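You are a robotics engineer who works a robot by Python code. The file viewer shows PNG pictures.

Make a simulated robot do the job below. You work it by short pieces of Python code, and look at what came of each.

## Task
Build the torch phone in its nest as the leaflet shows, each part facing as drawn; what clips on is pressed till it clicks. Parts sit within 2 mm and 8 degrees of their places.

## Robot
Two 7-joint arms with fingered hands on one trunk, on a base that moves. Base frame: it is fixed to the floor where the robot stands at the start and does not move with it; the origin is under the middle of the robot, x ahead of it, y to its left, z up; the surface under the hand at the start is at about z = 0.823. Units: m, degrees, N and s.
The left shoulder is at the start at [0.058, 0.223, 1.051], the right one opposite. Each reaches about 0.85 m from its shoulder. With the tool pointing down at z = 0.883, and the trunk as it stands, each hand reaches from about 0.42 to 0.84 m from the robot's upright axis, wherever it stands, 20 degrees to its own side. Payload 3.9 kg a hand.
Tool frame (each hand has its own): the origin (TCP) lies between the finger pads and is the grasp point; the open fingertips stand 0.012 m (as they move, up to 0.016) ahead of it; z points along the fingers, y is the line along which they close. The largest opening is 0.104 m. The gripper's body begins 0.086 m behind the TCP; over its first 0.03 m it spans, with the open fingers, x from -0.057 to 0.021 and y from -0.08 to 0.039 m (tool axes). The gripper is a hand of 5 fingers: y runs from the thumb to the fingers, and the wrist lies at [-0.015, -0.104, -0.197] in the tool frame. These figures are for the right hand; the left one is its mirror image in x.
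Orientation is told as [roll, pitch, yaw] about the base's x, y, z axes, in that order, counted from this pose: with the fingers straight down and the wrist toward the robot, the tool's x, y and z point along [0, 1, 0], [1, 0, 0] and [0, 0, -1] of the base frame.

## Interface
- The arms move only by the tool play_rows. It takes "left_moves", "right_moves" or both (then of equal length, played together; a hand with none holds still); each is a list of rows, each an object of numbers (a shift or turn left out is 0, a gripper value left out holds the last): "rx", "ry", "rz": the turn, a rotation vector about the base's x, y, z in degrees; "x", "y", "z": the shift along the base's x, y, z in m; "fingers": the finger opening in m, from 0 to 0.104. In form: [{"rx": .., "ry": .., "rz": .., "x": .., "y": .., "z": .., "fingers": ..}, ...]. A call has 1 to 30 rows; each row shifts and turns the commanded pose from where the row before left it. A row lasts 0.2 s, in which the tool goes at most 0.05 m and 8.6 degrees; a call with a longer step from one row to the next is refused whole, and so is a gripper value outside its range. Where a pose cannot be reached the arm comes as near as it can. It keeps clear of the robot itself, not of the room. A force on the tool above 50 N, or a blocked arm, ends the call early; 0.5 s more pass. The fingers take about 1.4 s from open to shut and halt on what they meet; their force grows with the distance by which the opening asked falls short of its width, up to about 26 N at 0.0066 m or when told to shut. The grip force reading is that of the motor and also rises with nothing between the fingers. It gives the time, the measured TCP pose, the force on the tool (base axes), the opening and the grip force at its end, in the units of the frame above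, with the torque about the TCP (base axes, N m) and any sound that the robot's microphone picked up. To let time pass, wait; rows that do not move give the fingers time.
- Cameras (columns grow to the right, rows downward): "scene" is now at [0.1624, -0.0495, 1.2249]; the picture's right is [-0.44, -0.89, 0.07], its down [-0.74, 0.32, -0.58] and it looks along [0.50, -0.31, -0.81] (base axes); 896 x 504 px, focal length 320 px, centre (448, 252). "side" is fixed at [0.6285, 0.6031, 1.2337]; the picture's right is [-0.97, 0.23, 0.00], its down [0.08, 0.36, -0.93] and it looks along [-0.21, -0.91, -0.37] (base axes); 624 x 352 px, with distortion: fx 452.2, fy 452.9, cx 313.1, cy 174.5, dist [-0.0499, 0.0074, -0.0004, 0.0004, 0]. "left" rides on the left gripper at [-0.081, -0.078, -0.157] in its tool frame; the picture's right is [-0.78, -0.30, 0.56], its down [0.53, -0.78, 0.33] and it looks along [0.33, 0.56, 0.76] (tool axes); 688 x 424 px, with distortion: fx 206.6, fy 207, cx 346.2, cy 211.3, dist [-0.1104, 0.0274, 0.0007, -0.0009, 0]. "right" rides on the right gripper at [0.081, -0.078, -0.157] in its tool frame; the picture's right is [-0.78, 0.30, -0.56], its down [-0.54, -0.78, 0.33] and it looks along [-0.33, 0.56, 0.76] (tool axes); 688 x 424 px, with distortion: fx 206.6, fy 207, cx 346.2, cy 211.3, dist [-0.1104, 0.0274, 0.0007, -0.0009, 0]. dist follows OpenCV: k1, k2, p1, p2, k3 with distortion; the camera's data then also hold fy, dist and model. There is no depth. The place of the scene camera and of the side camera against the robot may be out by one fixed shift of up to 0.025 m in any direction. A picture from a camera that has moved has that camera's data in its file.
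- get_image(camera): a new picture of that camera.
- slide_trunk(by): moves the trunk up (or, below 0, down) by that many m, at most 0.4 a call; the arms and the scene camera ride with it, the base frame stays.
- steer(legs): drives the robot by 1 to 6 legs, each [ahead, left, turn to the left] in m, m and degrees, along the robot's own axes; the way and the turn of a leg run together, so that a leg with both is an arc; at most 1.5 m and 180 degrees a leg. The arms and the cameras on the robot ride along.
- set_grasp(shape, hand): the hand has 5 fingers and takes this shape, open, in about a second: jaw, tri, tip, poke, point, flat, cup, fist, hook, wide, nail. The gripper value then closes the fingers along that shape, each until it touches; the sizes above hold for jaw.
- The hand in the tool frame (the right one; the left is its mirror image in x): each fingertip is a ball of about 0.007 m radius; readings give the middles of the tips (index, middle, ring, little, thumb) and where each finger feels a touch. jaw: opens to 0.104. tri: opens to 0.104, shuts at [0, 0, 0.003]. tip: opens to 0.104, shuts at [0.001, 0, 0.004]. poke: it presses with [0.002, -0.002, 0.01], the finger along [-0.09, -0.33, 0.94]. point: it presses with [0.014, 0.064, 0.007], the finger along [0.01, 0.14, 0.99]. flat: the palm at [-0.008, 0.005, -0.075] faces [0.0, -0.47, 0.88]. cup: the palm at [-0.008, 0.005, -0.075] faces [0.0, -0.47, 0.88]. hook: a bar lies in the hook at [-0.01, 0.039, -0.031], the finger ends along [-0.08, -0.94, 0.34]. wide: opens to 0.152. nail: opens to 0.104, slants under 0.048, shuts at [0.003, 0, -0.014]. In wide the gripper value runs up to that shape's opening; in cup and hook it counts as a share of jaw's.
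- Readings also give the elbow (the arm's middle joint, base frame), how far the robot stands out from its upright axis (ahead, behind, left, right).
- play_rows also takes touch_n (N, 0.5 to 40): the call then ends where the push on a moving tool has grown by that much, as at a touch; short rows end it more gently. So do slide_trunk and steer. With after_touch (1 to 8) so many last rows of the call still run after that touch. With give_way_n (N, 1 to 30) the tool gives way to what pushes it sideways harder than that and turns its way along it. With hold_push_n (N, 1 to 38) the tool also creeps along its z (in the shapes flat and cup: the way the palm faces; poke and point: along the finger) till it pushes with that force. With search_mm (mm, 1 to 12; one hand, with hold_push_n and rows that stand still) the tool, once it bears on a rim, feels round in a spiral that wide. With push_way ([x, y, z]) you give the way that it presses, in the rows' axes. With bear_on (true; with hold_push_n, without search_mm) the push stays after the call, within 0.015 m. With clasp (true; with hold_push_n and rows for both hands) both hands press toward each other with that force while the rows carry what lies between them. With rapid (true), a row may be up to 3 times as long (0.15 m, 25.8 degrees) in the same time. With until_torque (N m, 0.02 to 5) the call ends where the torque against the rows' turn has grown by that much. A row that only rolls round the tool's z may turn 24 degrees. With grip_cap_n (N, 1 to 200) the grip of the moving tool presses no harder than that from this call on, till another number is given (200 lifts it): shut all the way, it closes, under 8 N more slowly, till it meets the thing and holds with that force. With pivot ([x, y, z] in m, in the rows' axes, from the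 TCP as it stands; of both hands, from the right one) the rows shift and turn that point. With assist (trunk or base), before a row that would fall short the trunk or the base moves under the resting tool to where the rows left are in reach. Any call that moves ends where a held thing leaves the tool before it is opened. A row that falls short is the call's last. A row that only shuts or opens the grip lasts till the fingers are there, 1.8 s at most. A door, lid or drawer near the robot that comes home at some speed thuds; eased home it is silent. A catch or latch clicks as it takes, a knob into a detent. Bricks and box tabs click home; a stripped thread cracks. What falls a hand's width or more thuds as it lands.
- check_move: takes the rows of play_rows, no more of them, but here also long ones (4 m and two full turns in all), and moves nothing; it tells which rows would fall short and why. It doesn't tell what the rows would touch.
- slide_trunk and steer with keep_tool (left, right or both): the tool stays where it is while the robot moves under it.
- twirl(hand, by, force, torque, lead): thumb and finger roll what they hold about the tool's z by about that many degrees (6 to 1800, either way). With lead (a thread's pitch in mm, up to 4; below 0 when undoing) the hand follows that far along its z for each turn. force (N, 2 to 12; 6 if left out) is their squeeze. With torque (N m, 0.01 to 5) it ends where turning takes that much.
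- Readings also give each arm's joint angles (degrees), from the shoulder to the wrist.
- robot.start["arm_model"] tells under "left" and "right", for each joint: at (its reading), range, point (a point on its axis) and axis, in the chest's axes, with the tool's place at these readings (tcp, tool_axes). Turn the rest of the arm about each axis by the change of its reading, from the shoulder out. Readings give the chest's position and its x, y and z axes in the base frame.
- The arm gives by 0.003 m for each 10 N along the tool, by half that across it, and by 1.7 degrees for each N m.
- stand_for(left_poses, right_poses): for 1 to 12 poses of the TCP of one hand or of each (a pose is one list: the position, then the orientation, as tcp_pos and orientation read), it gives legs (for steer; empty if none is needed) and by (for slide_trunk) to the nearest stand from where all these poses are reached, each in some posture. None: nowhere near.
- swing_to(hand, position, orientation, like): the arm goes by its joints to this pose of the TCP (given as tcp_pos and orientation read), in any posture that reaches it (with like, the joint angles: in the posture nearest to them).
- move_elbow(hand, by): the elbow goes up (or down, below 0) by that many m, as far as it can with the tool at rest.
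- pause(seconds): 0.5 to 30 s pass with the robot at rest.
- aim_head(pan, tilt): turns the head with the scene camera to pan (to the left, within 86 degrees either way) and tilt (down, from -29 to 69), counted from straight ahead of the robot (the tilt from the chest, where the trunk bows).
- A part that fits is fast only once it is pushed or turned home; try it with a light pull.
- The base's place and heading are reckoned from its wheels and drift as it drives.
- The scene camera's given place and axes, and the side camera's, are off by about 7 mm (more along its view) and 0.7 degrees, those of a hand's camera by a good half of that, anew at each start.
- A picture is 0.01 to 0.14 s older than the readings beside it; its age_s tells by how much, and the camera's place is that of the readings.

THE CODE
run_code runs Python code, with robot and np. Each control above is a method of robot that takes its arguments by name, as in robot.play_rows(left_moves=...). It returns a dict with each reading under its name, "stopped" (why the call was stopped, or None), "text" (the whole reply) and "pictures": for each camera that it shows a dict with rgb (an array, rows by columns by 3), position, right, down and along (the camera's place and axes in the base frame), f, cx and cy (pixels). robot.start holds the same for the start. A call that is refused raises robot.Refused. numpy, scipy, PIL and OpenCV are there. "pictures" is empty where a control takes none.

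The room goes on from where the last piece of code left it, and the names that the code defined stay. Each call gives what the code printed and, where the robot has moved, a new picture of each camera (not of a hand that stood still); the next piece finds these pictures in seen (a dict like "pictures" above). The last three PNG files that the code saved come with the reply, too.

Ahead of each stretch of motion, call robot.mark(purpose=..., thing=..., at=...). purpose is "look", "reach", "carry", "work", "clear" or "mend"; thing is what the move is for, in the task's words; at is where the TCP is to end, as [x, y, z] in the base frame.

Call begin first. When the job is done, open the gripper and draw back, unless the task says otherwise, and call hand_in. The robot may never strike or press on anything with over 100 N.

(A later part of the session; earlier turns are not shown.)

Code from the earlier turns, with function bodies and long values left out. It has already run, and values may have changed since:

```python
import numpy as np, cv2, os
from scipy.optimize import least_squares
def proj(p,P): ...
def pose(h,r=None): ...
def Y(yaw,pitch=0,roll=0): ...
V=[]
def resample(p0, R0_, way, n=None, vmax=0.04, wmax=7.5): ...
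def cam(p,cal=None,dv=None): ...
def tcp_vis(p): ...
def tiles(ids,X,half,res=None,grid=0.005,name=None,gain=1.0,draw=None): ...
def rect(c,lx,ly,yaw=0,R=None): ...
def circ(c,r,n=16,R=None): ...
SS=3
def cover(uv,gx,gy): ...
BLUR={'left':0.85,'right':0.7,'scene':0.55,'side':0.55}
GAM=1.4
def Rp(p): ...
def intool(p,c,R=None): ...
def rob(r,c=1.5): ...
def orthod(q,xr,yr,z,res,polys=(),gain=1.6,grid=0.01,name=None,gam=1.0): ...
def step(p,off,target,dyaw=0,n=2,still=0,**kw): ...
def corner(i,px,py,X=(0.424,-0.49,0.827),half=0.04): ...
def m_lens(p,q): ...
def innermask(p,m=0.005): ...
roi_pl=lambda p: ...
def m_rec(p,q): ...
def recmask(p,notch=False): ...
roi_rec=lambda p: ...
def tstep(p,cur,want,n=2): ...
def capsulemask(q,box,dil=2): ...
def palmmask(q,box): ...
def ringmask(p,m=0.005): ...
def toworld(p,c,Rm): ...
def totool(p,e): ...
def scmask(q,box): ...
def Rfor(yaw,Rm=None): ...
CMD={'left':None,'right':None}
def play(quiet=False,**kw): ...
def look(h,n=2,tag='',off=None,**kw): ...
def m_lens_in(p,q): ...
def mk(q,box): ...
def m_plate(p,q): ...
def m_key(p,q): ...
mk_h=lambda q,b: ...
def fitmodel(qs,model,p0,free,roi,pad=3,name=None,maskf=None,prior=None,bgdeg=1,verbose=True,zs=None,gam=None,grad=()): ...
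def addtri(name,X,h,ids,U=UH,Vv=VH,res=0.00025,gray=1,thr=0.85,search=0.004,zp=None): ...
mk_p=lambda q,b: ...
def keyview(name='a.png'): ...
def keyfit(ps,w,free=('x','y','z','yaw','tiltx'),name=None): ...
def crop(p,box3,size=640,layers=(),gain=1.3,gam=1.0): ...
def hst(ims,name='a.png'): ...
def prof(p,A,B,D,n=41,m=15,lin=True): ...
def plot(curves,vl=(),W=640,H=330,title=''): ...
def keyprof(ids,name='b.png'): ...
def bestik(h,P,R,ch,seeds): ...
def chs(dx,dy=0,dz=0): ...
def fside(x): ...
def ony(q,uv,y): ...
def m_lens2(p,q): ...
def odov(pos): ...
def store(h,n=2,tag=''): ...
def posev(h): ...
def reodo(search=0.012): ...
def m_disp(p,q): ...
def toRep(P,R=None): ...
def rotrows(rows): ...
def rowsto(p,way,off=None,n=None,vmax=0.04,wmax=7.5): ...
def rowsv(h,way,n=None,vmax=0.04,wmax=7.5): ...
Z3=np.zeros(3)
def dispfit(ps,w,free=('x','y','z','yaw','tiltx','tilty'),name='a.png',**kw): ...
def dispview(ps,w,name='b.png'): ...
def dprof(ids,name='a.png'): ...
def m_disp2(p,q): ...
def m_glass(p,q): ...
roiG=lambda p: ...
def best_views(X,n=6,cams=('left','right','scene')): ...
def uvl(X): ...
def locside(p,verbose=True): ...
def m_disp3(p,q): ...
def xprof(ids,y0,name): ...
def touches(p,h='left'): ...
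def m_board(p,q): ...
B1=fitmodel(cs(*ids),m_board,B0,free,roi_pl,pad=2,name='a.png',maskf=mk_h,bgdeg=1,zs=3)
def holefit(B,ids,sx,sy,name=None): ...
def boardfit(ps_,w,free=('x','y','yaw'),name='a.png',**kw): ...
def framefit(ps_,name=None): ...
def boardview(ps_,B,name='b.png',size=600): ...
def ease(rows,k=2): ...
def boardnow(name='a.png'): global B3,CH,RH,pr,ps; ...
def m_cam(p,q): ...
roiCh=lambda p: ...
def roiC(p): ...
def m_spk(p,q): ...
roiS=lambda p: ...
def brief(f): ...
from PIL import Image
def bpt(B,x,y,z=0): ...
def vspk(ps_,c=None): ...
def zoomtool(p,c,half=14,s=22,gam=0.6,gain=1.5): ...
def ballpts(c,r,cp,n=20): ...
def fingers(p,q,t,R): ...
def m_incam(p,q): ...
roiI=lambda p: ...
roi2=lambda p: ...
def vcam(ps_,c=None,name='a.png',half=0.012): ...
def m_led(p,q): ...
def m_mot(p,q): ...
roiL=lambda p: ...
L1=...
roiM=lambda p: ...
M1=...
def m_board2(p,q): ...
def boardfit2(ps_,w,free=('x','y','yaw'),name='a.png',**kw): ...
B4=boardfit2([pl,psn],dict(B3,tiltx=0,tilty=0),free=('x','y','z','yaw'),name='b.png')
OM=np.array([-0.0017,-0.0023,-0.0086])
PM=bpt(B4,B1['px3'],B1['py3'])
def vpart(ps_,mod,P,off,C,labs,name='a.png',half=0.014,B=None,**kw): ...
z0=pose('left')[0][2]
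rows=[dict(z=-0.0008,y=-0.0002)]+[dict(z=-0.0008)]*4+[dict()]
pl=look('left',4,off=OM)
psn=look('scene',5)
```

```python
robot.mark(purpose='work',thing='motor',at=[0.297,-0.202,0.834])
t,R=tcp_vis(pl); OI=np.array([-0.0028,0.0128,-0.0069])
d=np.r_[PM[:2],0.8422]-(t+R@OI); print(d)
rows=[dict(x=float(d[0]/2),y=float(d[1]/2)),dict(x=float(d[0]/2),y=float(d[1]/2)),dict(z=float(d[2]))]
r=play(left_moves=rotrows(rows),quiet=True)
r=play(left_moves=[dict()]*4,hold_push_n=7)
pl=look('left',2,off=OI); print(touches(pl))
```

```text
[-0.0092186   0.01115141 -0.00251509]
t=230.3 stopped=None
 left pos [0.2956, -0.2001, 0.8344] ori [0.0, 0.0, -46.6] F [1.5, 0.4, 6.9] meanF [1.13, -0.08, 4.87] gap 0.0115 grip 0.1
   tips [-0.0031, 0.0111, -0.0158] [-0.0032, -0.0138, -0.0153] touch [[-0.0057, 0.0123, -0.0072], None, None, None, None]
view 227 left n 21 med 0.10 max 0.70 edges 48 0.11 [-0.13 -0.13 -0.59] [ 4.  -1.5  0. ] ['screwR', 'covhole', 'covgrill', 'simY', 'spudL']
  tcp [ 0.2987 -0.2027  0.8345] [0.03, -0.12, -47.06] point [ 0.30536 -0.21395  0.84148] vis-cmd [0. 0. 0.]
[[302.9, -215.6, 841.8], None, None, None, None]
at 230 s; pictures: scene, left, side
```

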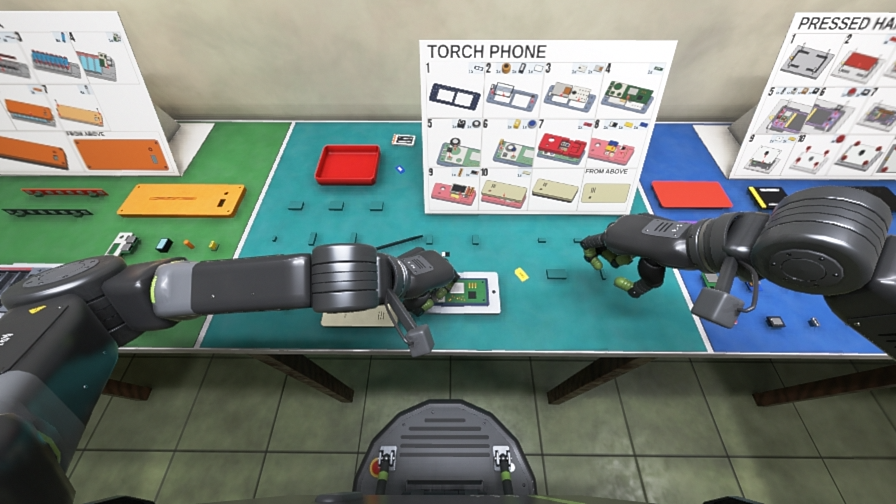

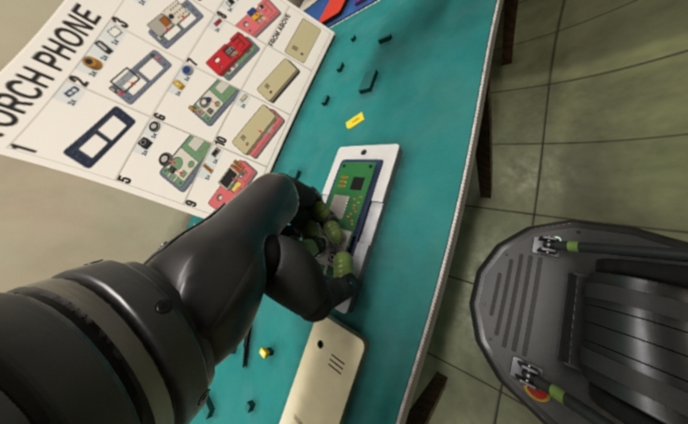

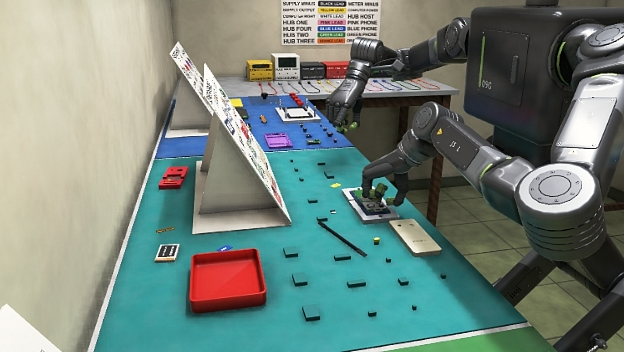

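```python
robot.mark(purpose='reach',thing='LED',at=[0.3596,-0.078,0.826])
XL=np.array([0.3583,-0.0755,0.8349]); OE=np.array([-0.0014,-0.0025,-0.0087])
t,R=tcp_vis(pl)
rows=[dict(z=0.008,fingers=0.013),dict(z=0.009),dict(z=0.002)]
p0=t+[0,0,0.017]; Rg=Y(-90.2)
rows+=rotrows(resample(p0,R,[(XL+[-0.008,-0.025,0.022]-Rg@OE,Y(-84)),(XL+[0,0,0.009]-Rg@OE,Rg)],vmax=0.028))+[dict()]
CMD['left']=None
r=play(left_moves=rows)
pl=look('left',3,off=OE); psn=look('scene',4)
L2=fitmodel([cam(pl),cam(psn)],m_led,L1,['x','y','z','yaw'],roiL,pad=2,name='a.png',maskf=lambda q,b:capsulemask(q,b,1),bgdeg=2,prior={'z':(0.8349,0.0003)})
print(intool(pl,[L2['x'],L2['y'],L2['z']]))
bx=np.vstack([rect([0.315,-0.2,0.838],0.05,0.056),rect([0.315,-0.2,0.843],0.05,0.056)])
Ms=dict(M1,rest=0,x=PM[0],y=PM[1],z=0.8413)
hst([crop(p,bx,gam=0.9,gain=1.0,size=620,layers=[l for l in m_board(B4,cam(p)) if l[0] in('w','ws')]+[l for l in m_mot(Ms,cam(p)) if l[0] in('u',)]) for p in (pl,psn)],'b.png')
```

```text
t=232.8 stopped=None
 left pos [0.3534, -0.0733, 0.834] ori [0.1, 0.3, -89.7] F [-0.7, -0.4, -0.5] meanF None gap 0.0134 grip 0.0
   tips [-0.0032, 0.0141, -0.0129] [-0.0009, -0.0151, -0.0156] touch None
view 228 left n 15 med 0.09 max 0.34 edges 80 0.11 [ 0.08 -0.21 -0.38] [ 4.7 -2.6 -0.3] ['screwL', 'covhole', 'covgrill']
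  tcp [ 0.3577 -0.0777  0.8345] [0.21, 0.44, -90.13] point [ 0.35628 -0.07531  0.84321] vis-cmd [0. 0. 0.]
view 229 scene n 33 med 0.06 max 0.50 edges 80 0.11 [-0.06  0.03 -0.59] [ 2.9  1.2 -0. ] ['screwL', 'screwR', 'covhole', 'simY', 'sd', 'spudR']
x=358.52(0.18) y=-75.35(0.24) z=835.08(0.26) yaw=3.81(2.51) rms 4.2
[ 0.82 -2.4  -0.56]
at 233 s; pictures: scene, left, side, a.png, b.png
```

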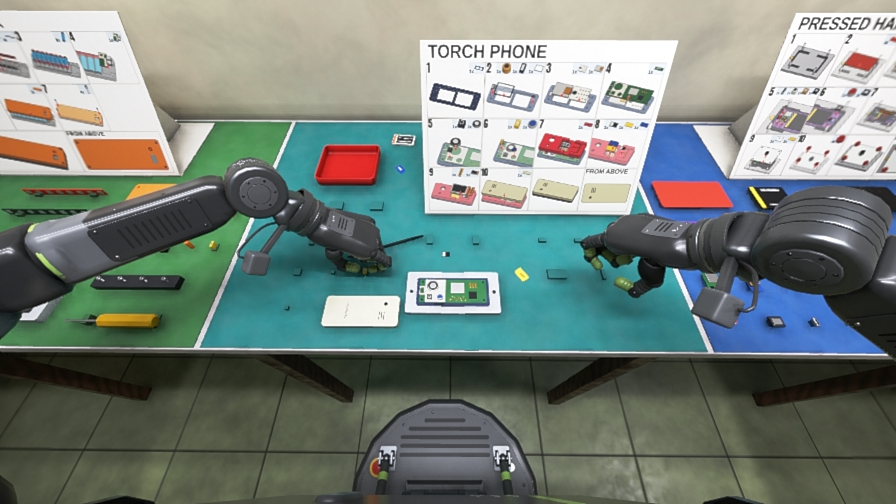

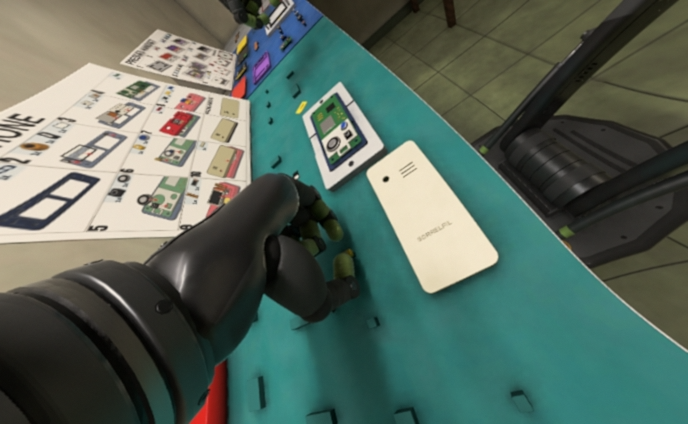

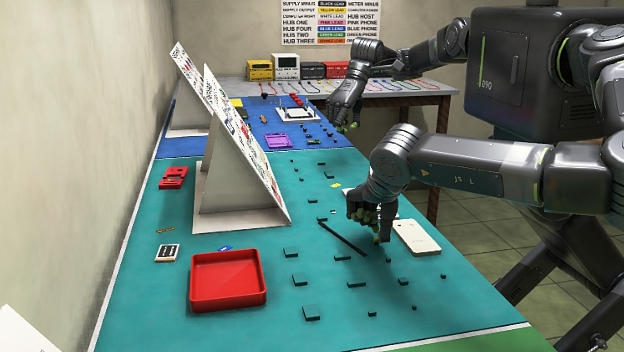

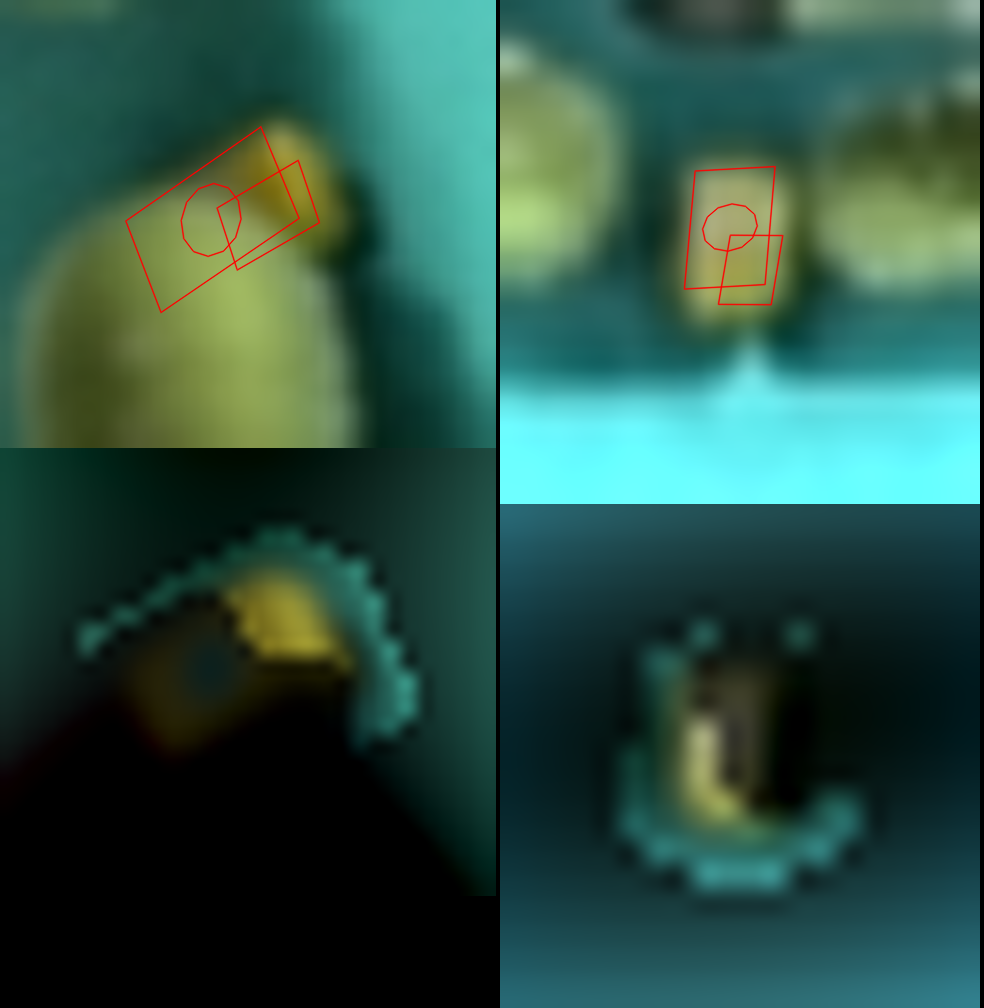

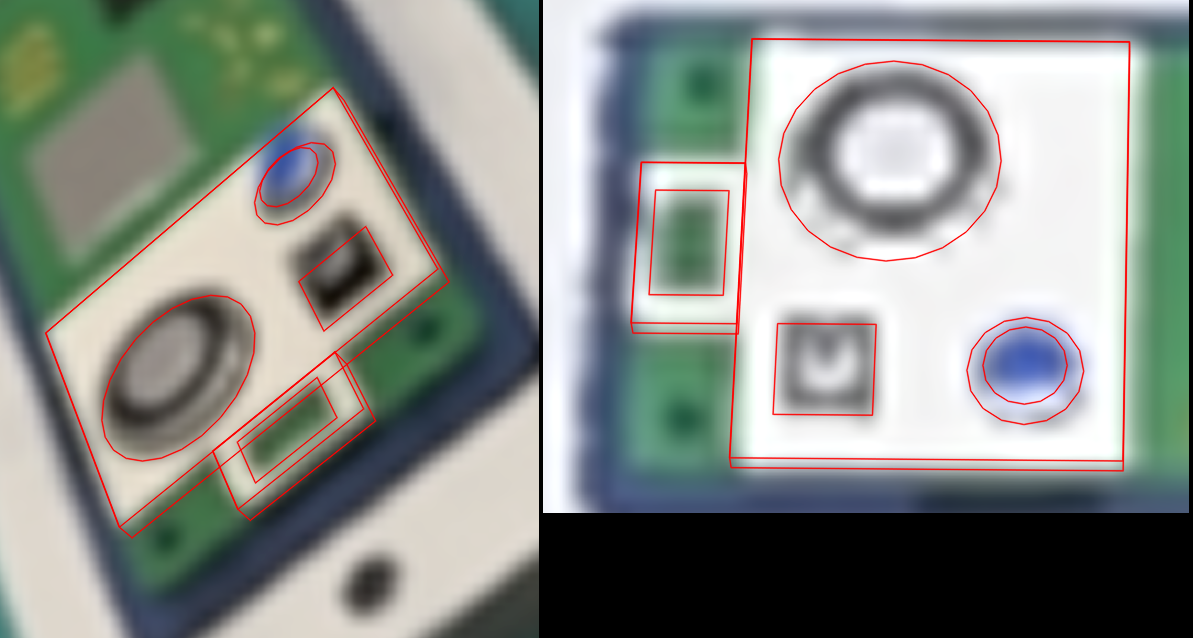

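```python
def m_board3(p,q):
    L=m_board2(p,q); c=bpt(p,p['px3']+p['mdx'],p['py3']+p['mdy'],p['mh'])
    Mx=dict(rest=0,x=c[0],y=c[1],z=c[2],r=0.0046,ri=p['mri'],h=p['mh']-p['hh'],tiltx=p['tiltxm'],tilty=p['tiltym'])
    return L+[('m'+l[0],)+l[1:] for l in m_mot(Mx,q)]
pr=look('right',6,off=Z3)
Bm=dict(B4,mdx=0,mdy=0,mh=0.0036,mri=0.0036,tiltxm=0,tiltym=0)
roiH=lambda p:rect(bpt(p,-0.004,0.033,0.002),0.034,0.044,p['yaw'])
pl6=look('left',6,off=OE); ps6=look('scene',8)
Bm=fitmodel([cam(pl6),cam(ps6),cam(pr)],m_board3,Bm,['x','y','z','mdx','mdy','mh','mri'],roiH,pad=0,name='a.png',bgdeg=0,grad=('w',))
```

```text
view 230 right n 24 med 0.08 max 0.17 edges 80 0.08 [ 0.05  0.07 -0.55] [ 1.2 -0.3  0.4] ['screwL', 'screwR', 'covhole', 'simY', 'sd']
  tcp [ 0.2996 -0.4614  0.9196] [-0.07, -0.05, 40.28] point [ 0.29964 -0.46136  0.91961] vis-cmd [-2.6 -0.1 -0.4]
view 231 left n 15 med 0.09 max 0.33 edges 80 0.12 [ 0.07 -0.21 -0.38] [ 4.7 -2.6 -0.3] ['screwL', 'covhole', 'covgrill']
  tcp [ 0.3577 -0.0778  0.8345] [0.21, 0.44, -90.13] point [ 0.35628 -0.07531  0.8432 ] vis-cmd [ 0. -0. -0.]
view 232 scene n 33 med 0.06 max 0.49 edges 80 0.11 [-0.06  0.03 -0.59] [ 2.9  1.2 -0. ] ['screwL', 'screwR', 'covhole', 'simY', 'sd', 'spudR']
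x=316.15(0.05) y=-235.44(0.05) z=838.42(0.06) mdx=-1.37(0.17) mdy=-0.60(0.24) mh=4.70(0.27) mri=3.90(0.75) rms 15.2
at 233 s; pictures: a.png
```

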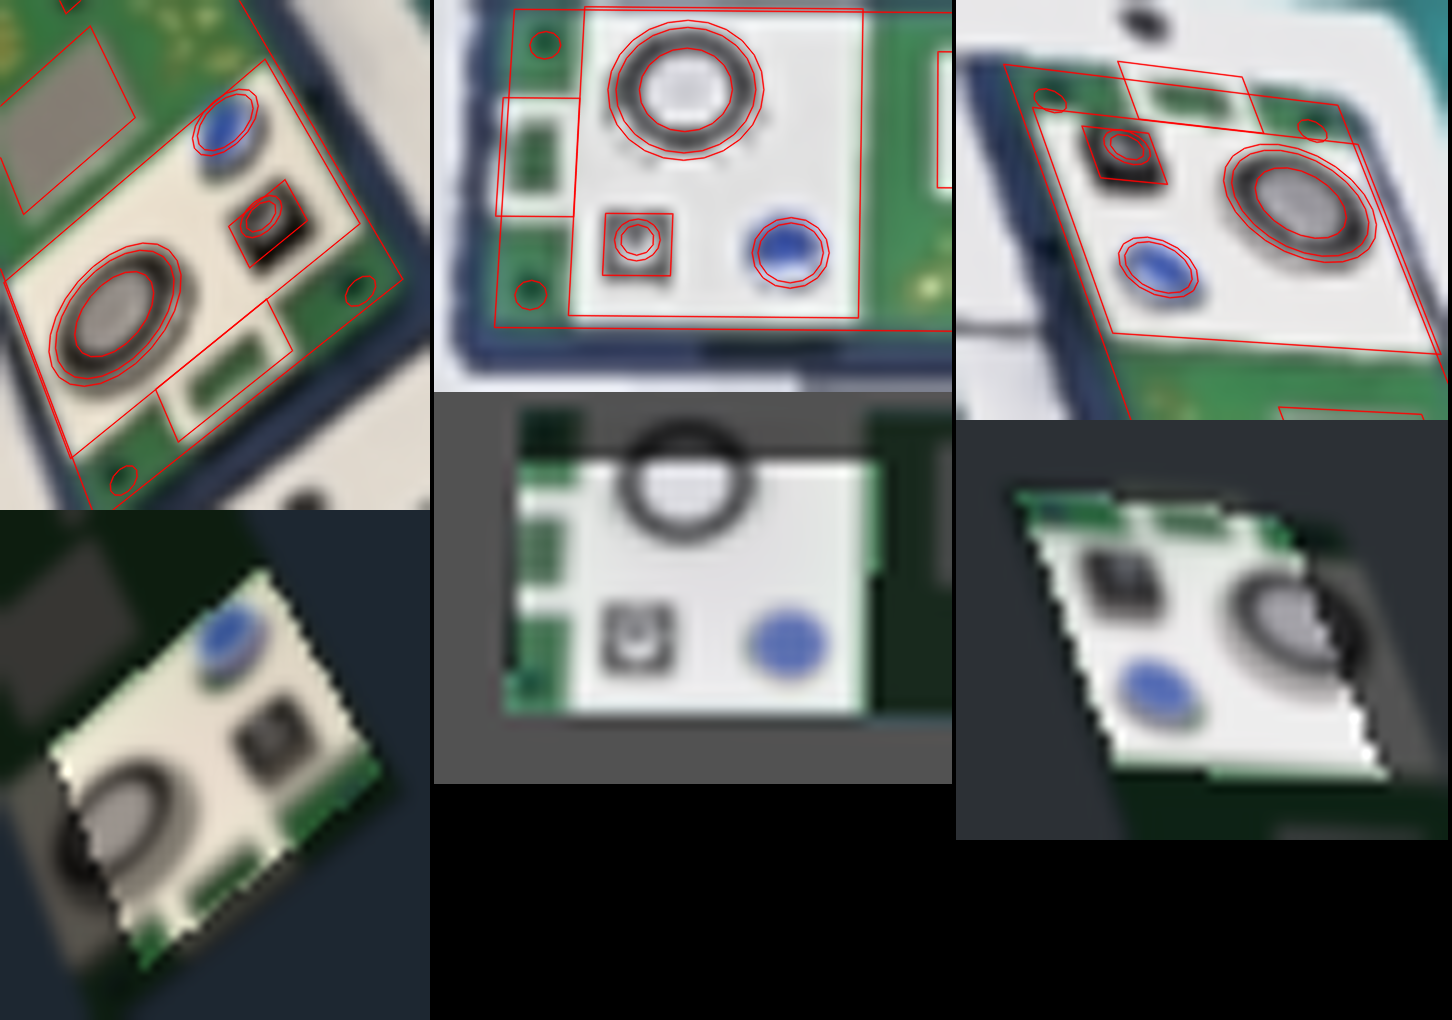

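```python
def chromafit(ps_,P,free,chan,shape,half=0.009,name=None,prior=None,mask=None):
    D=[]
    for p in ps_:
        q=cam(p); c=np.array([P['x'],P['y'],P['z']]); uv=proj(q,rect(c,2*half,2*half)); x0,y0=np.floor(uv.min(0)).astype(int); x1,y1=np.ceil(uv.max(0)).astype(int)+1
        gx,gy=np.meshgrid(x0+(np.arange((x1-x0)*SS)-(SS-1)/2)/SS,y0+(np.arange((y1-y0)*SS)-(SS-1)/2)/SS); gx=gx.astype(np.float32);gy=gy.astype(np.float32)
        m=cover(proj(q,circ(c,half,20)),gx,gy)[1::SS,1::SS]>0.5
        if mask: m&=~mask(q,(x0,y0,x1,y1))
        D.append((q,gx,gy,m,chan((q['rgbf'][y0:y1,x0:x1]/255.)**GAM),(x0,y0)))
    sc=np.array([3.0 if k.startswith(('tilt','yaw')) else 0.0003 for k in free])
    def par(x): p=dict(P); p.update({k:P[k]+v*s for k,v,s in zip(free,x,sc)}); return p
    def rend(p,d):
        q,gx,gy,m,I,_=d; c=cv2.GaussianBlur(cover(proj(q,shape(p)),gx,gy),(0,0),BLUR[q['cam']]*SS)[1::SS,1::SS]
        A=np.stack([c,1-c],-1); co=np.linalg.lstsq(A[m],I[m],rcond=None)[0]; return A@co,abs(co[0]-co[1])
    amp=[np.ptp(d[4][d[3]]) for d in D]
    def f(x):
        p=par(x); r=[((rend(p,d)[0]-d[4])[d[3]])/a/0.05 for d,a in zip(D,amp)]
        if prior: r.append(np.array([(p[k]-v[0])/v[1] for k,v in prior.items()]))
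        return np.concatenate(r)
    s=least_squares(f,np.zeros(len(free)),lambda x:np.stack([(f(x+e*.15)-f(x-e*.15))/.3 for e in np.eye(len(x))],1),loss='soft_l1',max_nfev=30)
    p=par(s.x); sd=np.sqrt(np.diag(np.linalg.pinv(s.jac.T@s.jac))*np.mean(s.fun**2))*sc*2
    print(' '.join('%s=%.2f(%.2f)'%((k,p[k],e) if k.startswith(('tilt','yaw')) else (k,p[k]*1e3,e*1e3)) for k,e in zip(free,sd)),'rms %.2f'%np.sqrt(np.mean(s.fun**2)))
    if name:
        ims=[]
        for d in D:
            z=int(380/max(d[4].shape)); lo,hi=d[4][d[3]].min(),d[4][d[3]].max()
            g=lambda a:np.repeat(np.clip(cv2.resize(((a-lo)/(hi-lo)*255*d[3]).astype(np.float32),None,fx=z,fy=z,interpolation=cv2.INTER_CUBIC),0,255).astype(np.uint8)[...,None],3,2).copy()
            a=g(d[4]); u=(proj(d[0],shape(p))-d[5]+.5)*z-.5; cv2.polylines(a,[np.round(u*16).astype(np.int32)],True,(255,0,0),1,cv2.LINE_AA,4)
            ims.append(np.vstack([a,g(rend(p,d)[0])]))
        hst(ims,name)
    return p
blue=lambda L:L[...,2]-L[...,1]
disc=lambda p:circ([p['x'],p['y'],p['z']],p['ri'],20,R=Rp(p))
print('on rest'); Dr=chromafit([V[57],V[176],V[196],V[198],V[228]] if False else [V[57],V[176],V[196],V[198]],dict(x=0.3586,y=-0.0157,z=0.8336,ri=0.0037,tiltx=0,tilty=0),['x','y','z','ri','tiltx','tilty'],blue,disc,half=0.007,name='b.png')
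print('in pocket',np.round(bpt(Bm,B1['px3'],B1['py3'])*1e3,2))
Dp=chromafit([pl6,ps6,pr],dict(x=0.3036,y=-0.2134,z=0.8425,ri=Dr['ri'],tiltx=0,tilty=0),['x','y','z','tiltx','tilty'],blue,disc,half=0.0075,name='a.png')
```

```text
on rest
x=359.39(0.27) y=-15.09(0.23) z=832.63(0.32) ri=3.91(0.06) tiltx=0.88(1.49) tilty=-3.12(1.50) rms 1.21
in pocket [ 303.99 -213.15  838.42]
x=303.41(0.15) y=-213.23(0.16) z=842.45(0.15) tiltx=-3.57(4.09) tilty=2.47(3.92) rms 1.34
at 233 s; pictures: b.png, a.png
```

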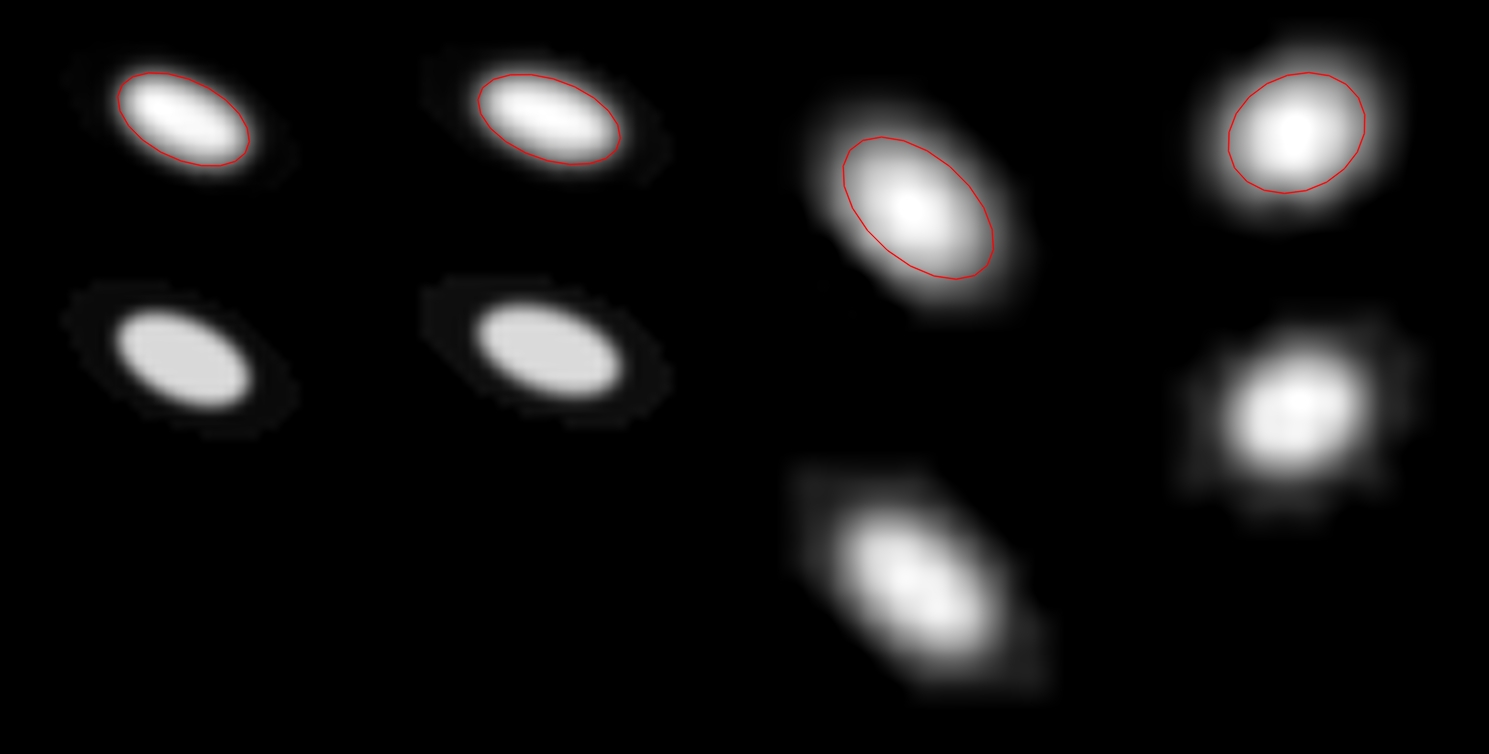

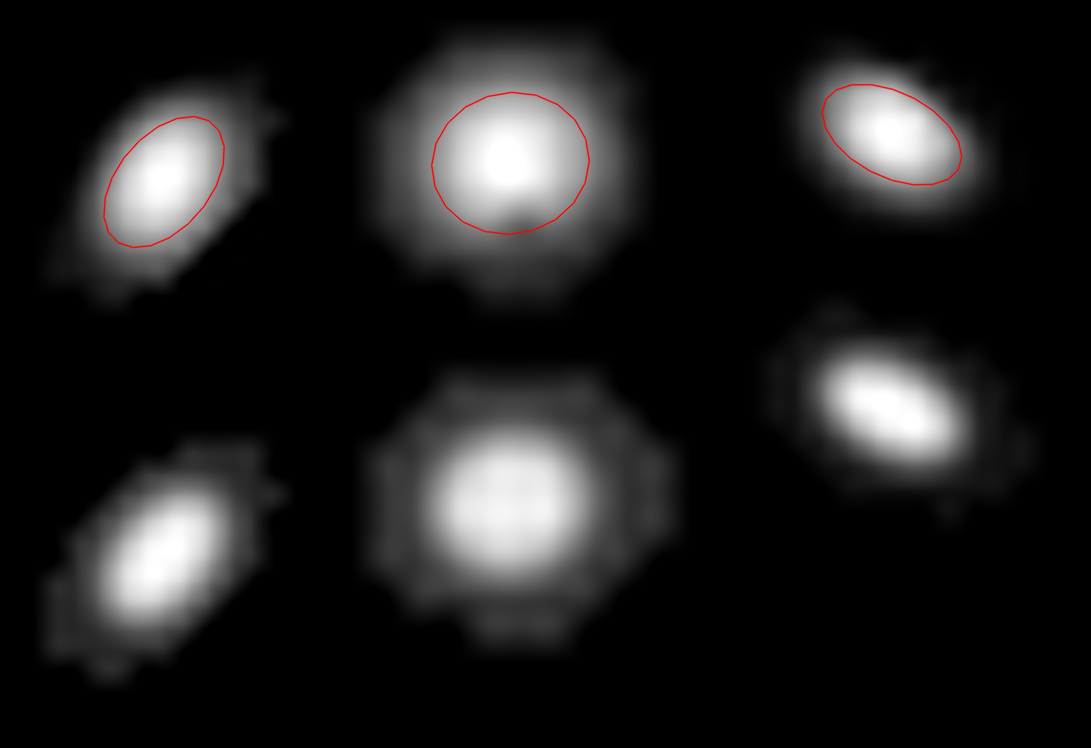

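```python
r=step(pl6,OE,[0.3584,-0.0754,0.8350],n=3,still=1,quiet=True)
r=play(left_moves=[dict(fingers=0.0)],grip_cap_n=3)
pl=look('left',4,off=OE); psn=look('scene',4); print(touches(pl))
bx=np.vstack([rect(XL,0.024,0.024)])
hst([crop(p,bx,gam=0.7,gain=1.2,size=560,layers=[l for l in m_led(dict(L1,rest=0),cam(p)) if l[0][0] in 'b']) for p in(pl,psn)],'a.png')
print(intool(pl,[0.3584,-0.0754,0.8349]))
```

```text
step [ 2.12 -0.09 -8.2 ]
t=235.3 stopped=None
 left pos [0.3563, -0.0733, 0.826] ori [0.1, 0.3, -89.7] F [0.5, 0.0, 0.8] meanF [-0.06, 0.1, 0.38] gap 0.0003 grip 3.3
   tips [-0.0038, 0.005, -0.013] [-0.0023, -0.011, -0.0147] touch [[0.0, 0.0001, -0.0064], None, None, None, [0.0007, -0.0058, -0.0088]]
view 233 left n 16 med 0.07 max 0.37 edges 80 0.12 [-0.04 -0.12 -0.53] [ 3.8 -2.6 -0.4] ['screwL', 'covhole', 'covgrill']
  tcp [ 0.3605 -0.078   0.8261] [0.18, 0.37, -90.09] point [ 0.35905 -0.07554  0.83479] vis-cmd [ 0.7 -0.2 -0.2]
view 234 scene n 33 med 0.08 max 0.49 edges 80 0.09 [-0.06  0.03 -0.6 ] [ 3.   1.2 -0.1] ['screwL', 'screwR', 'covhole', 'simY', 'sd', 'spudR']
[[360.5, -78.1, 832.5], None, None, None, [361.2, -72.2, 834.9]]
[-2.05 -2.64 -8.81]
at 235 s; pictures: scene, left, side, a.png
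```

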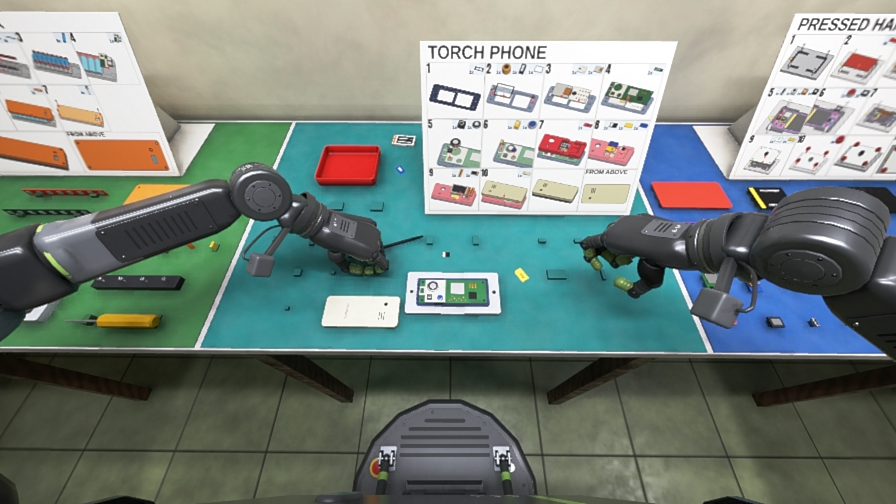

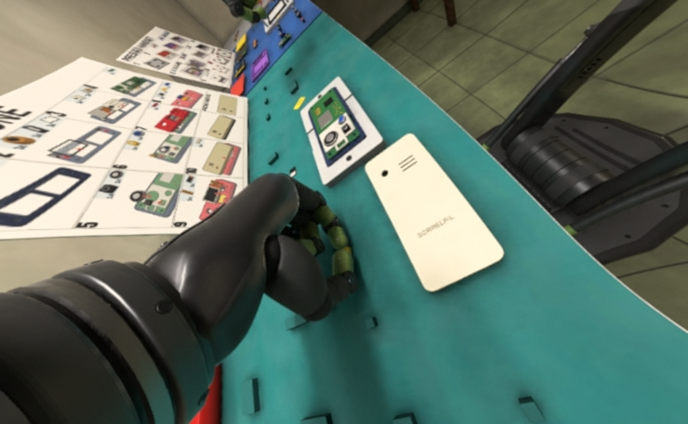

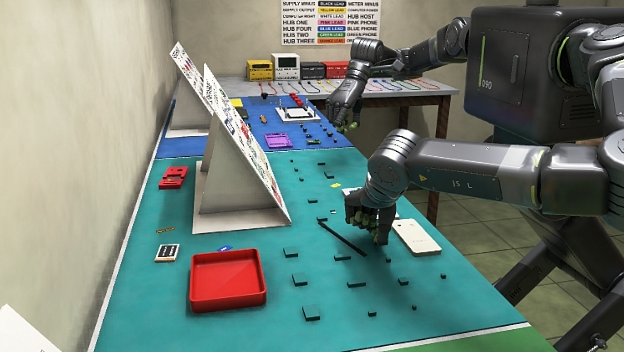

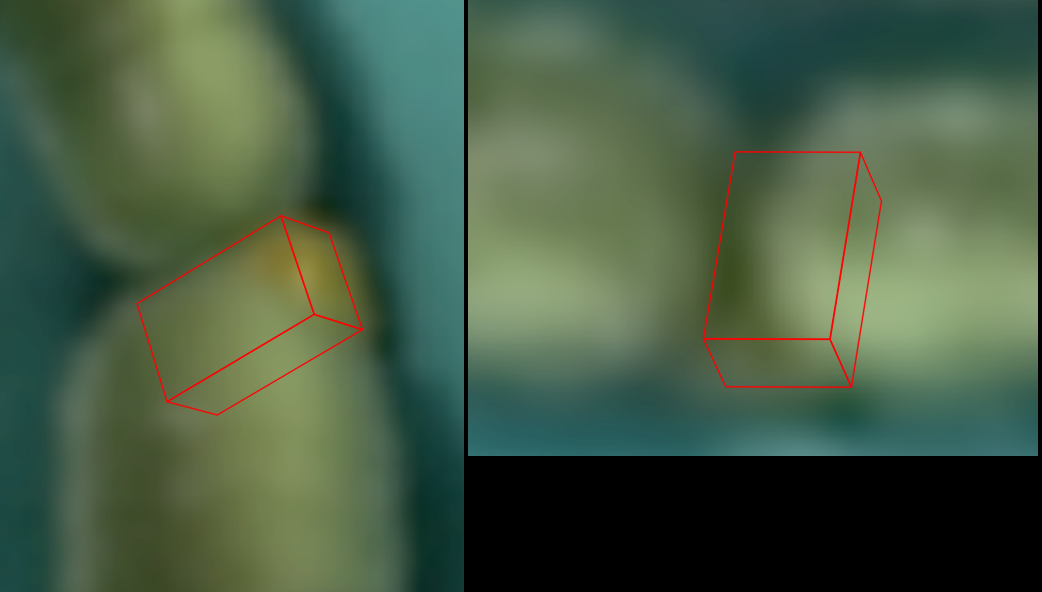

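```python
robot.mark(purpose='carry',thing='LED',at=[0.319,-0.185,0.835])
OE=np.array([-0.0022,-0.0028,-0.0088])
B4.update(x=0.3162,y=-0.2352,z=0.8383); PL=bpt(B4,B1['px4'],B1['py4']); PM=bpt(B4,B1['px3'],B1['py3']); print(PL)
t,R=tcp_vis(pl); c=t+R@OE
rows=[dict(z=0.003),dict(z=0.006),dict(z=0.007)]
Rg=Y(-90.4)
way=[(c+[-0.008,-0.022,0.021]-Rg@OE,Rg),(np.r_[PL[:2]+[0.005,0.016],0.8545]-Rg@OE,Rg),(np.r_[PL[:2],0.8495]-Rg@OE,Rg)]
rows+=ease(rotrows(resample(t+[0,0,0.016],R,way,vmax=0.024)))+[dict()]
r=play(left_moves=rows)
pl=look('left',5,off=OE); psn=look('scene',6)
vpart([pl,psn],m_led,L1,OE,PL,('b','bs0','bs1','bs2','bs3'),lx=0.010,ly=0.006,h=0.0046)
bx=np.vstack([rect([0.309,-0.203,0.838],0.036,0.05),rect([0.309,-0.203,0.843],0.036,0.05)])
Ms=dict(M1,rest=0,x=PM[0],y=PM[1],z=0.8418)
hst([crop(p,bx,gam=0.9,gain=1.2,size=620,layers=[l for l in m_board(B4,cam(p)) if l[0] in('w','ws')]+[l for l in m_mot(Ms,cam(p)) if l[0] in('u',)]) for p in (pl,psn)],'b.png')
```

```text
[ 0.31669731 -0.18217007  0.8383    ]
t=237.7 stopped=None
 left pos [0.3162, -0.1806, 0.8411] ori [-0.1, 0.0, -90.2] F [-0.6, 0.2, 0.1] meanF None gap 0.0002 grip 2.7
   tips [-0.0038, 0.005, -0.013] [-0.0021, -0.0109, -0.0154] touch [[0.0002, -0.0004, -0.0077], None, None, None, [0.001, -0.0058, -0.0068]]
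view 235 left n 10 med 0.08 max 0.44 edges 46 0.07 [ 0.11 -0.14 -0.56] [ 2.9 -1.7  0.1] ['screwR', 'covhole', 'covgrill']
  tcp [ 0.32   -0.1841  0.8405] [0.15, -0.02, -90.59] point [ 0.31778 -0.18127  0.84932] vis-cmd [ 0.6  1.2 -0.4]
view 236 scene n 30 med 0.07 max 0.35 edges 69 0.12 [-0.06  0.04 -0.6 ] [2.9 1.  0.1] ['screwR', 'covhole', 'simY']
at 238 s; pictures: scene, left, side, a.png, b.png
```

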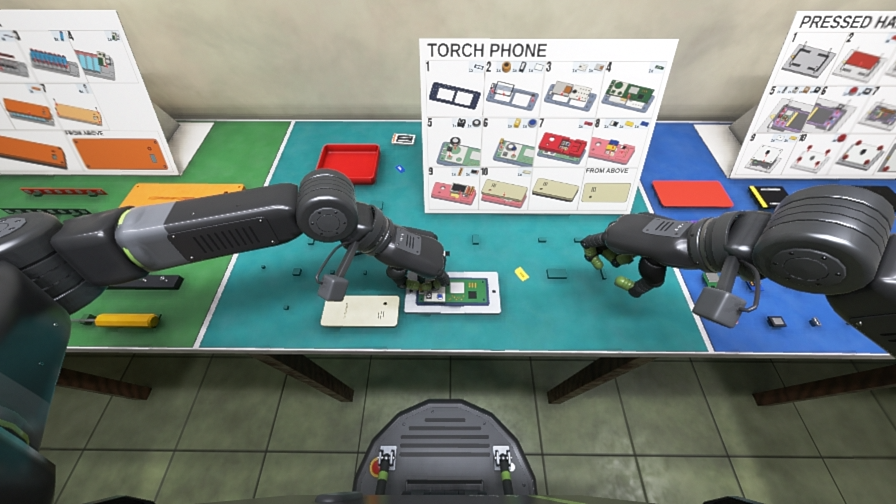

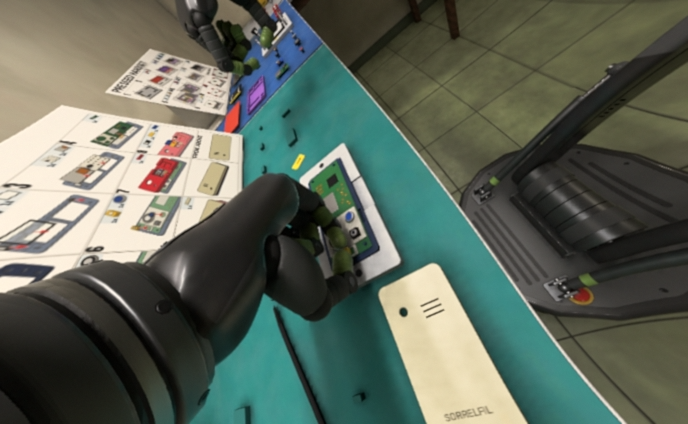

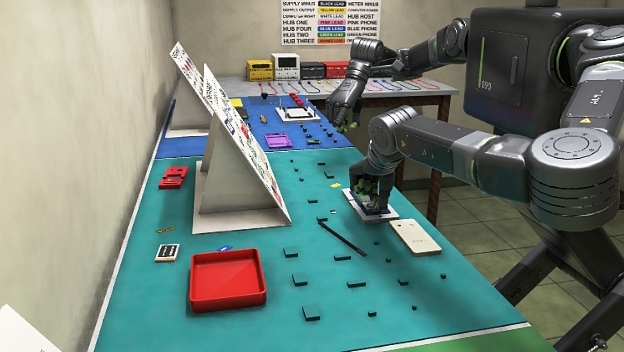

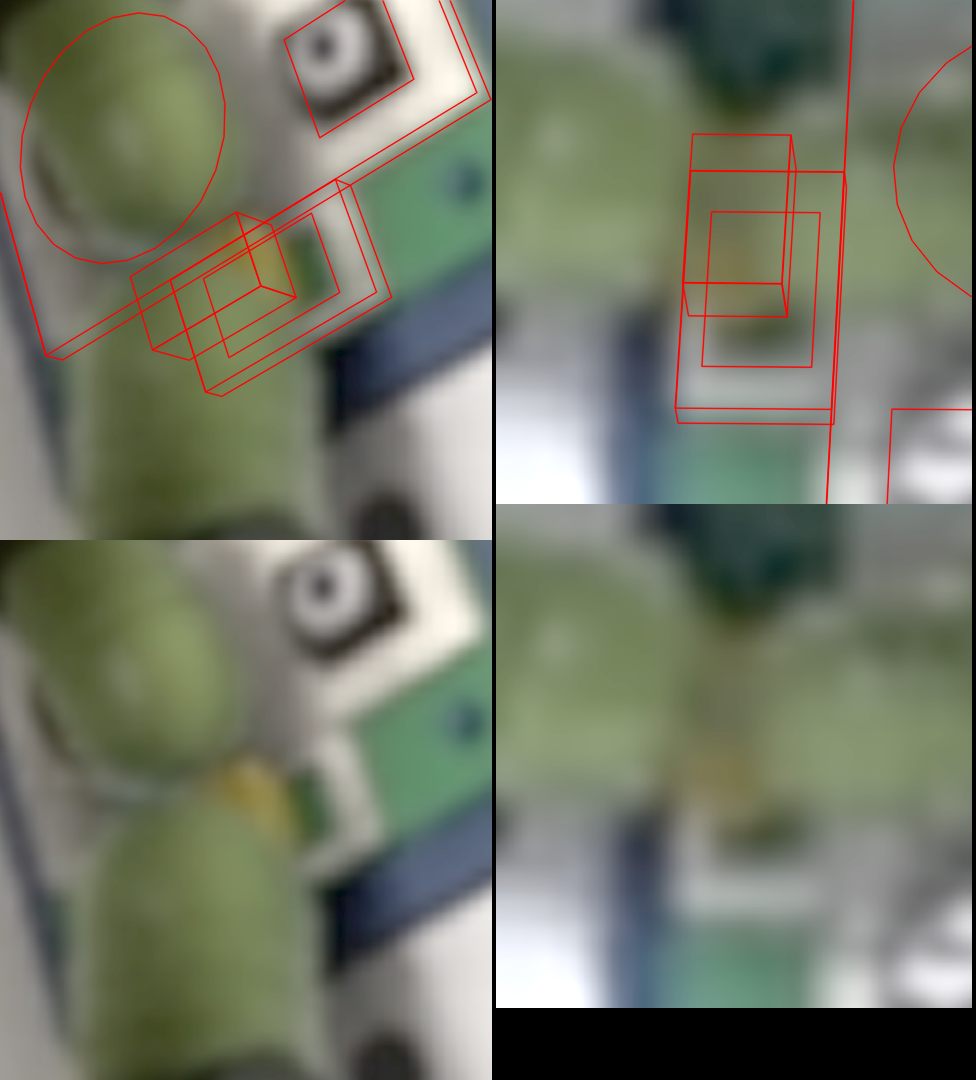

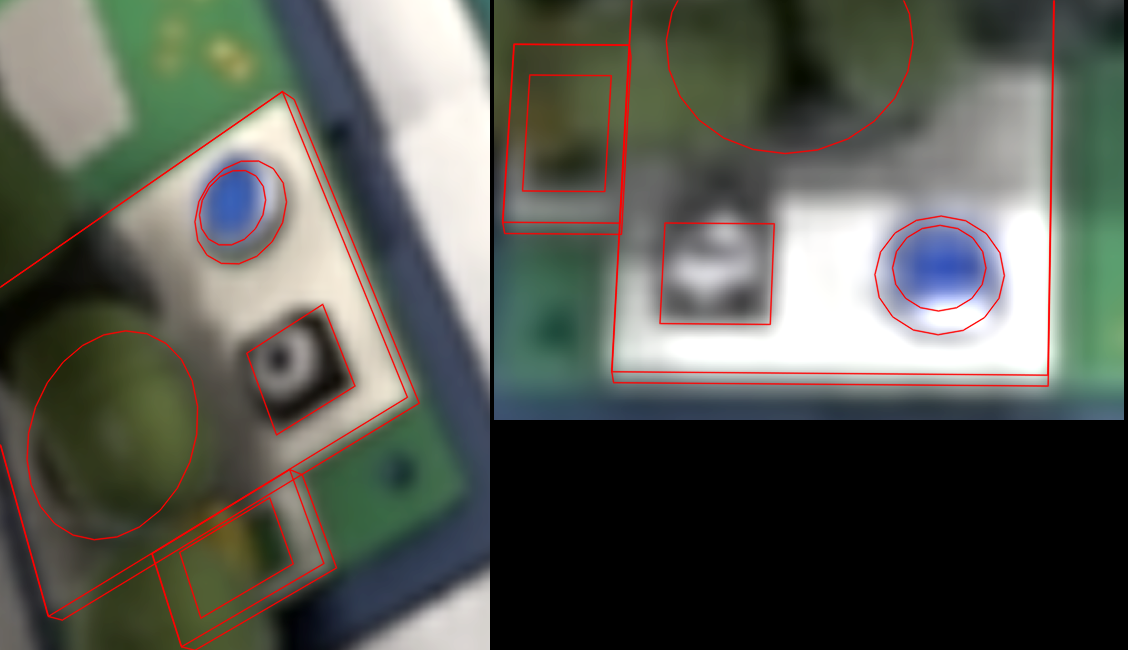

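```python
pl=look('left',12,off=OE)
a=tiles([216],[0.3586,-0.0157,0.8337],0.009,gain=1.1,grid=0.002); b=tiles([pl['i']],[PM[0],PM[1],0.8418],0.009,gain=1.1,grid=0.002); c=tiles([231],[PM[0],PM[1],0.8418],0.009,gain=1.1,grid=0.002)
d=tiles([176],[0.3586,-0.0157,0.8337],0.009,gain=1.1,grid=0.002); e=tiles([230],[PM[0],PM[1],0.8418],0.009,gain=1.0,grid=0.002); f_=tiles([232],[PM[0],PM[1],0.8418],0.009,gain=0.9,grid=0.002)
Image.fromarray(np.vstack([np.hstack([a,b,c]),np.hstack([d,e,f_])])).save('a.png')
```

```text
view 237 left n 10 med 0.08 max 0.44 edges 46 0.07 [ 0.11 -0.14 -0.56] [ 2.9 -1.7  0.1] ['screwR', 'covhole', 'covgrill']
  tcp [ 0.32   -0.1841  0.8405] [0.15, -0.02, -90.59] point [ 0.31778 -0.18127  0.84932] vis-cmd [ 0.6  1.2 -0.4]
at 238 s; pictures: a.png
```

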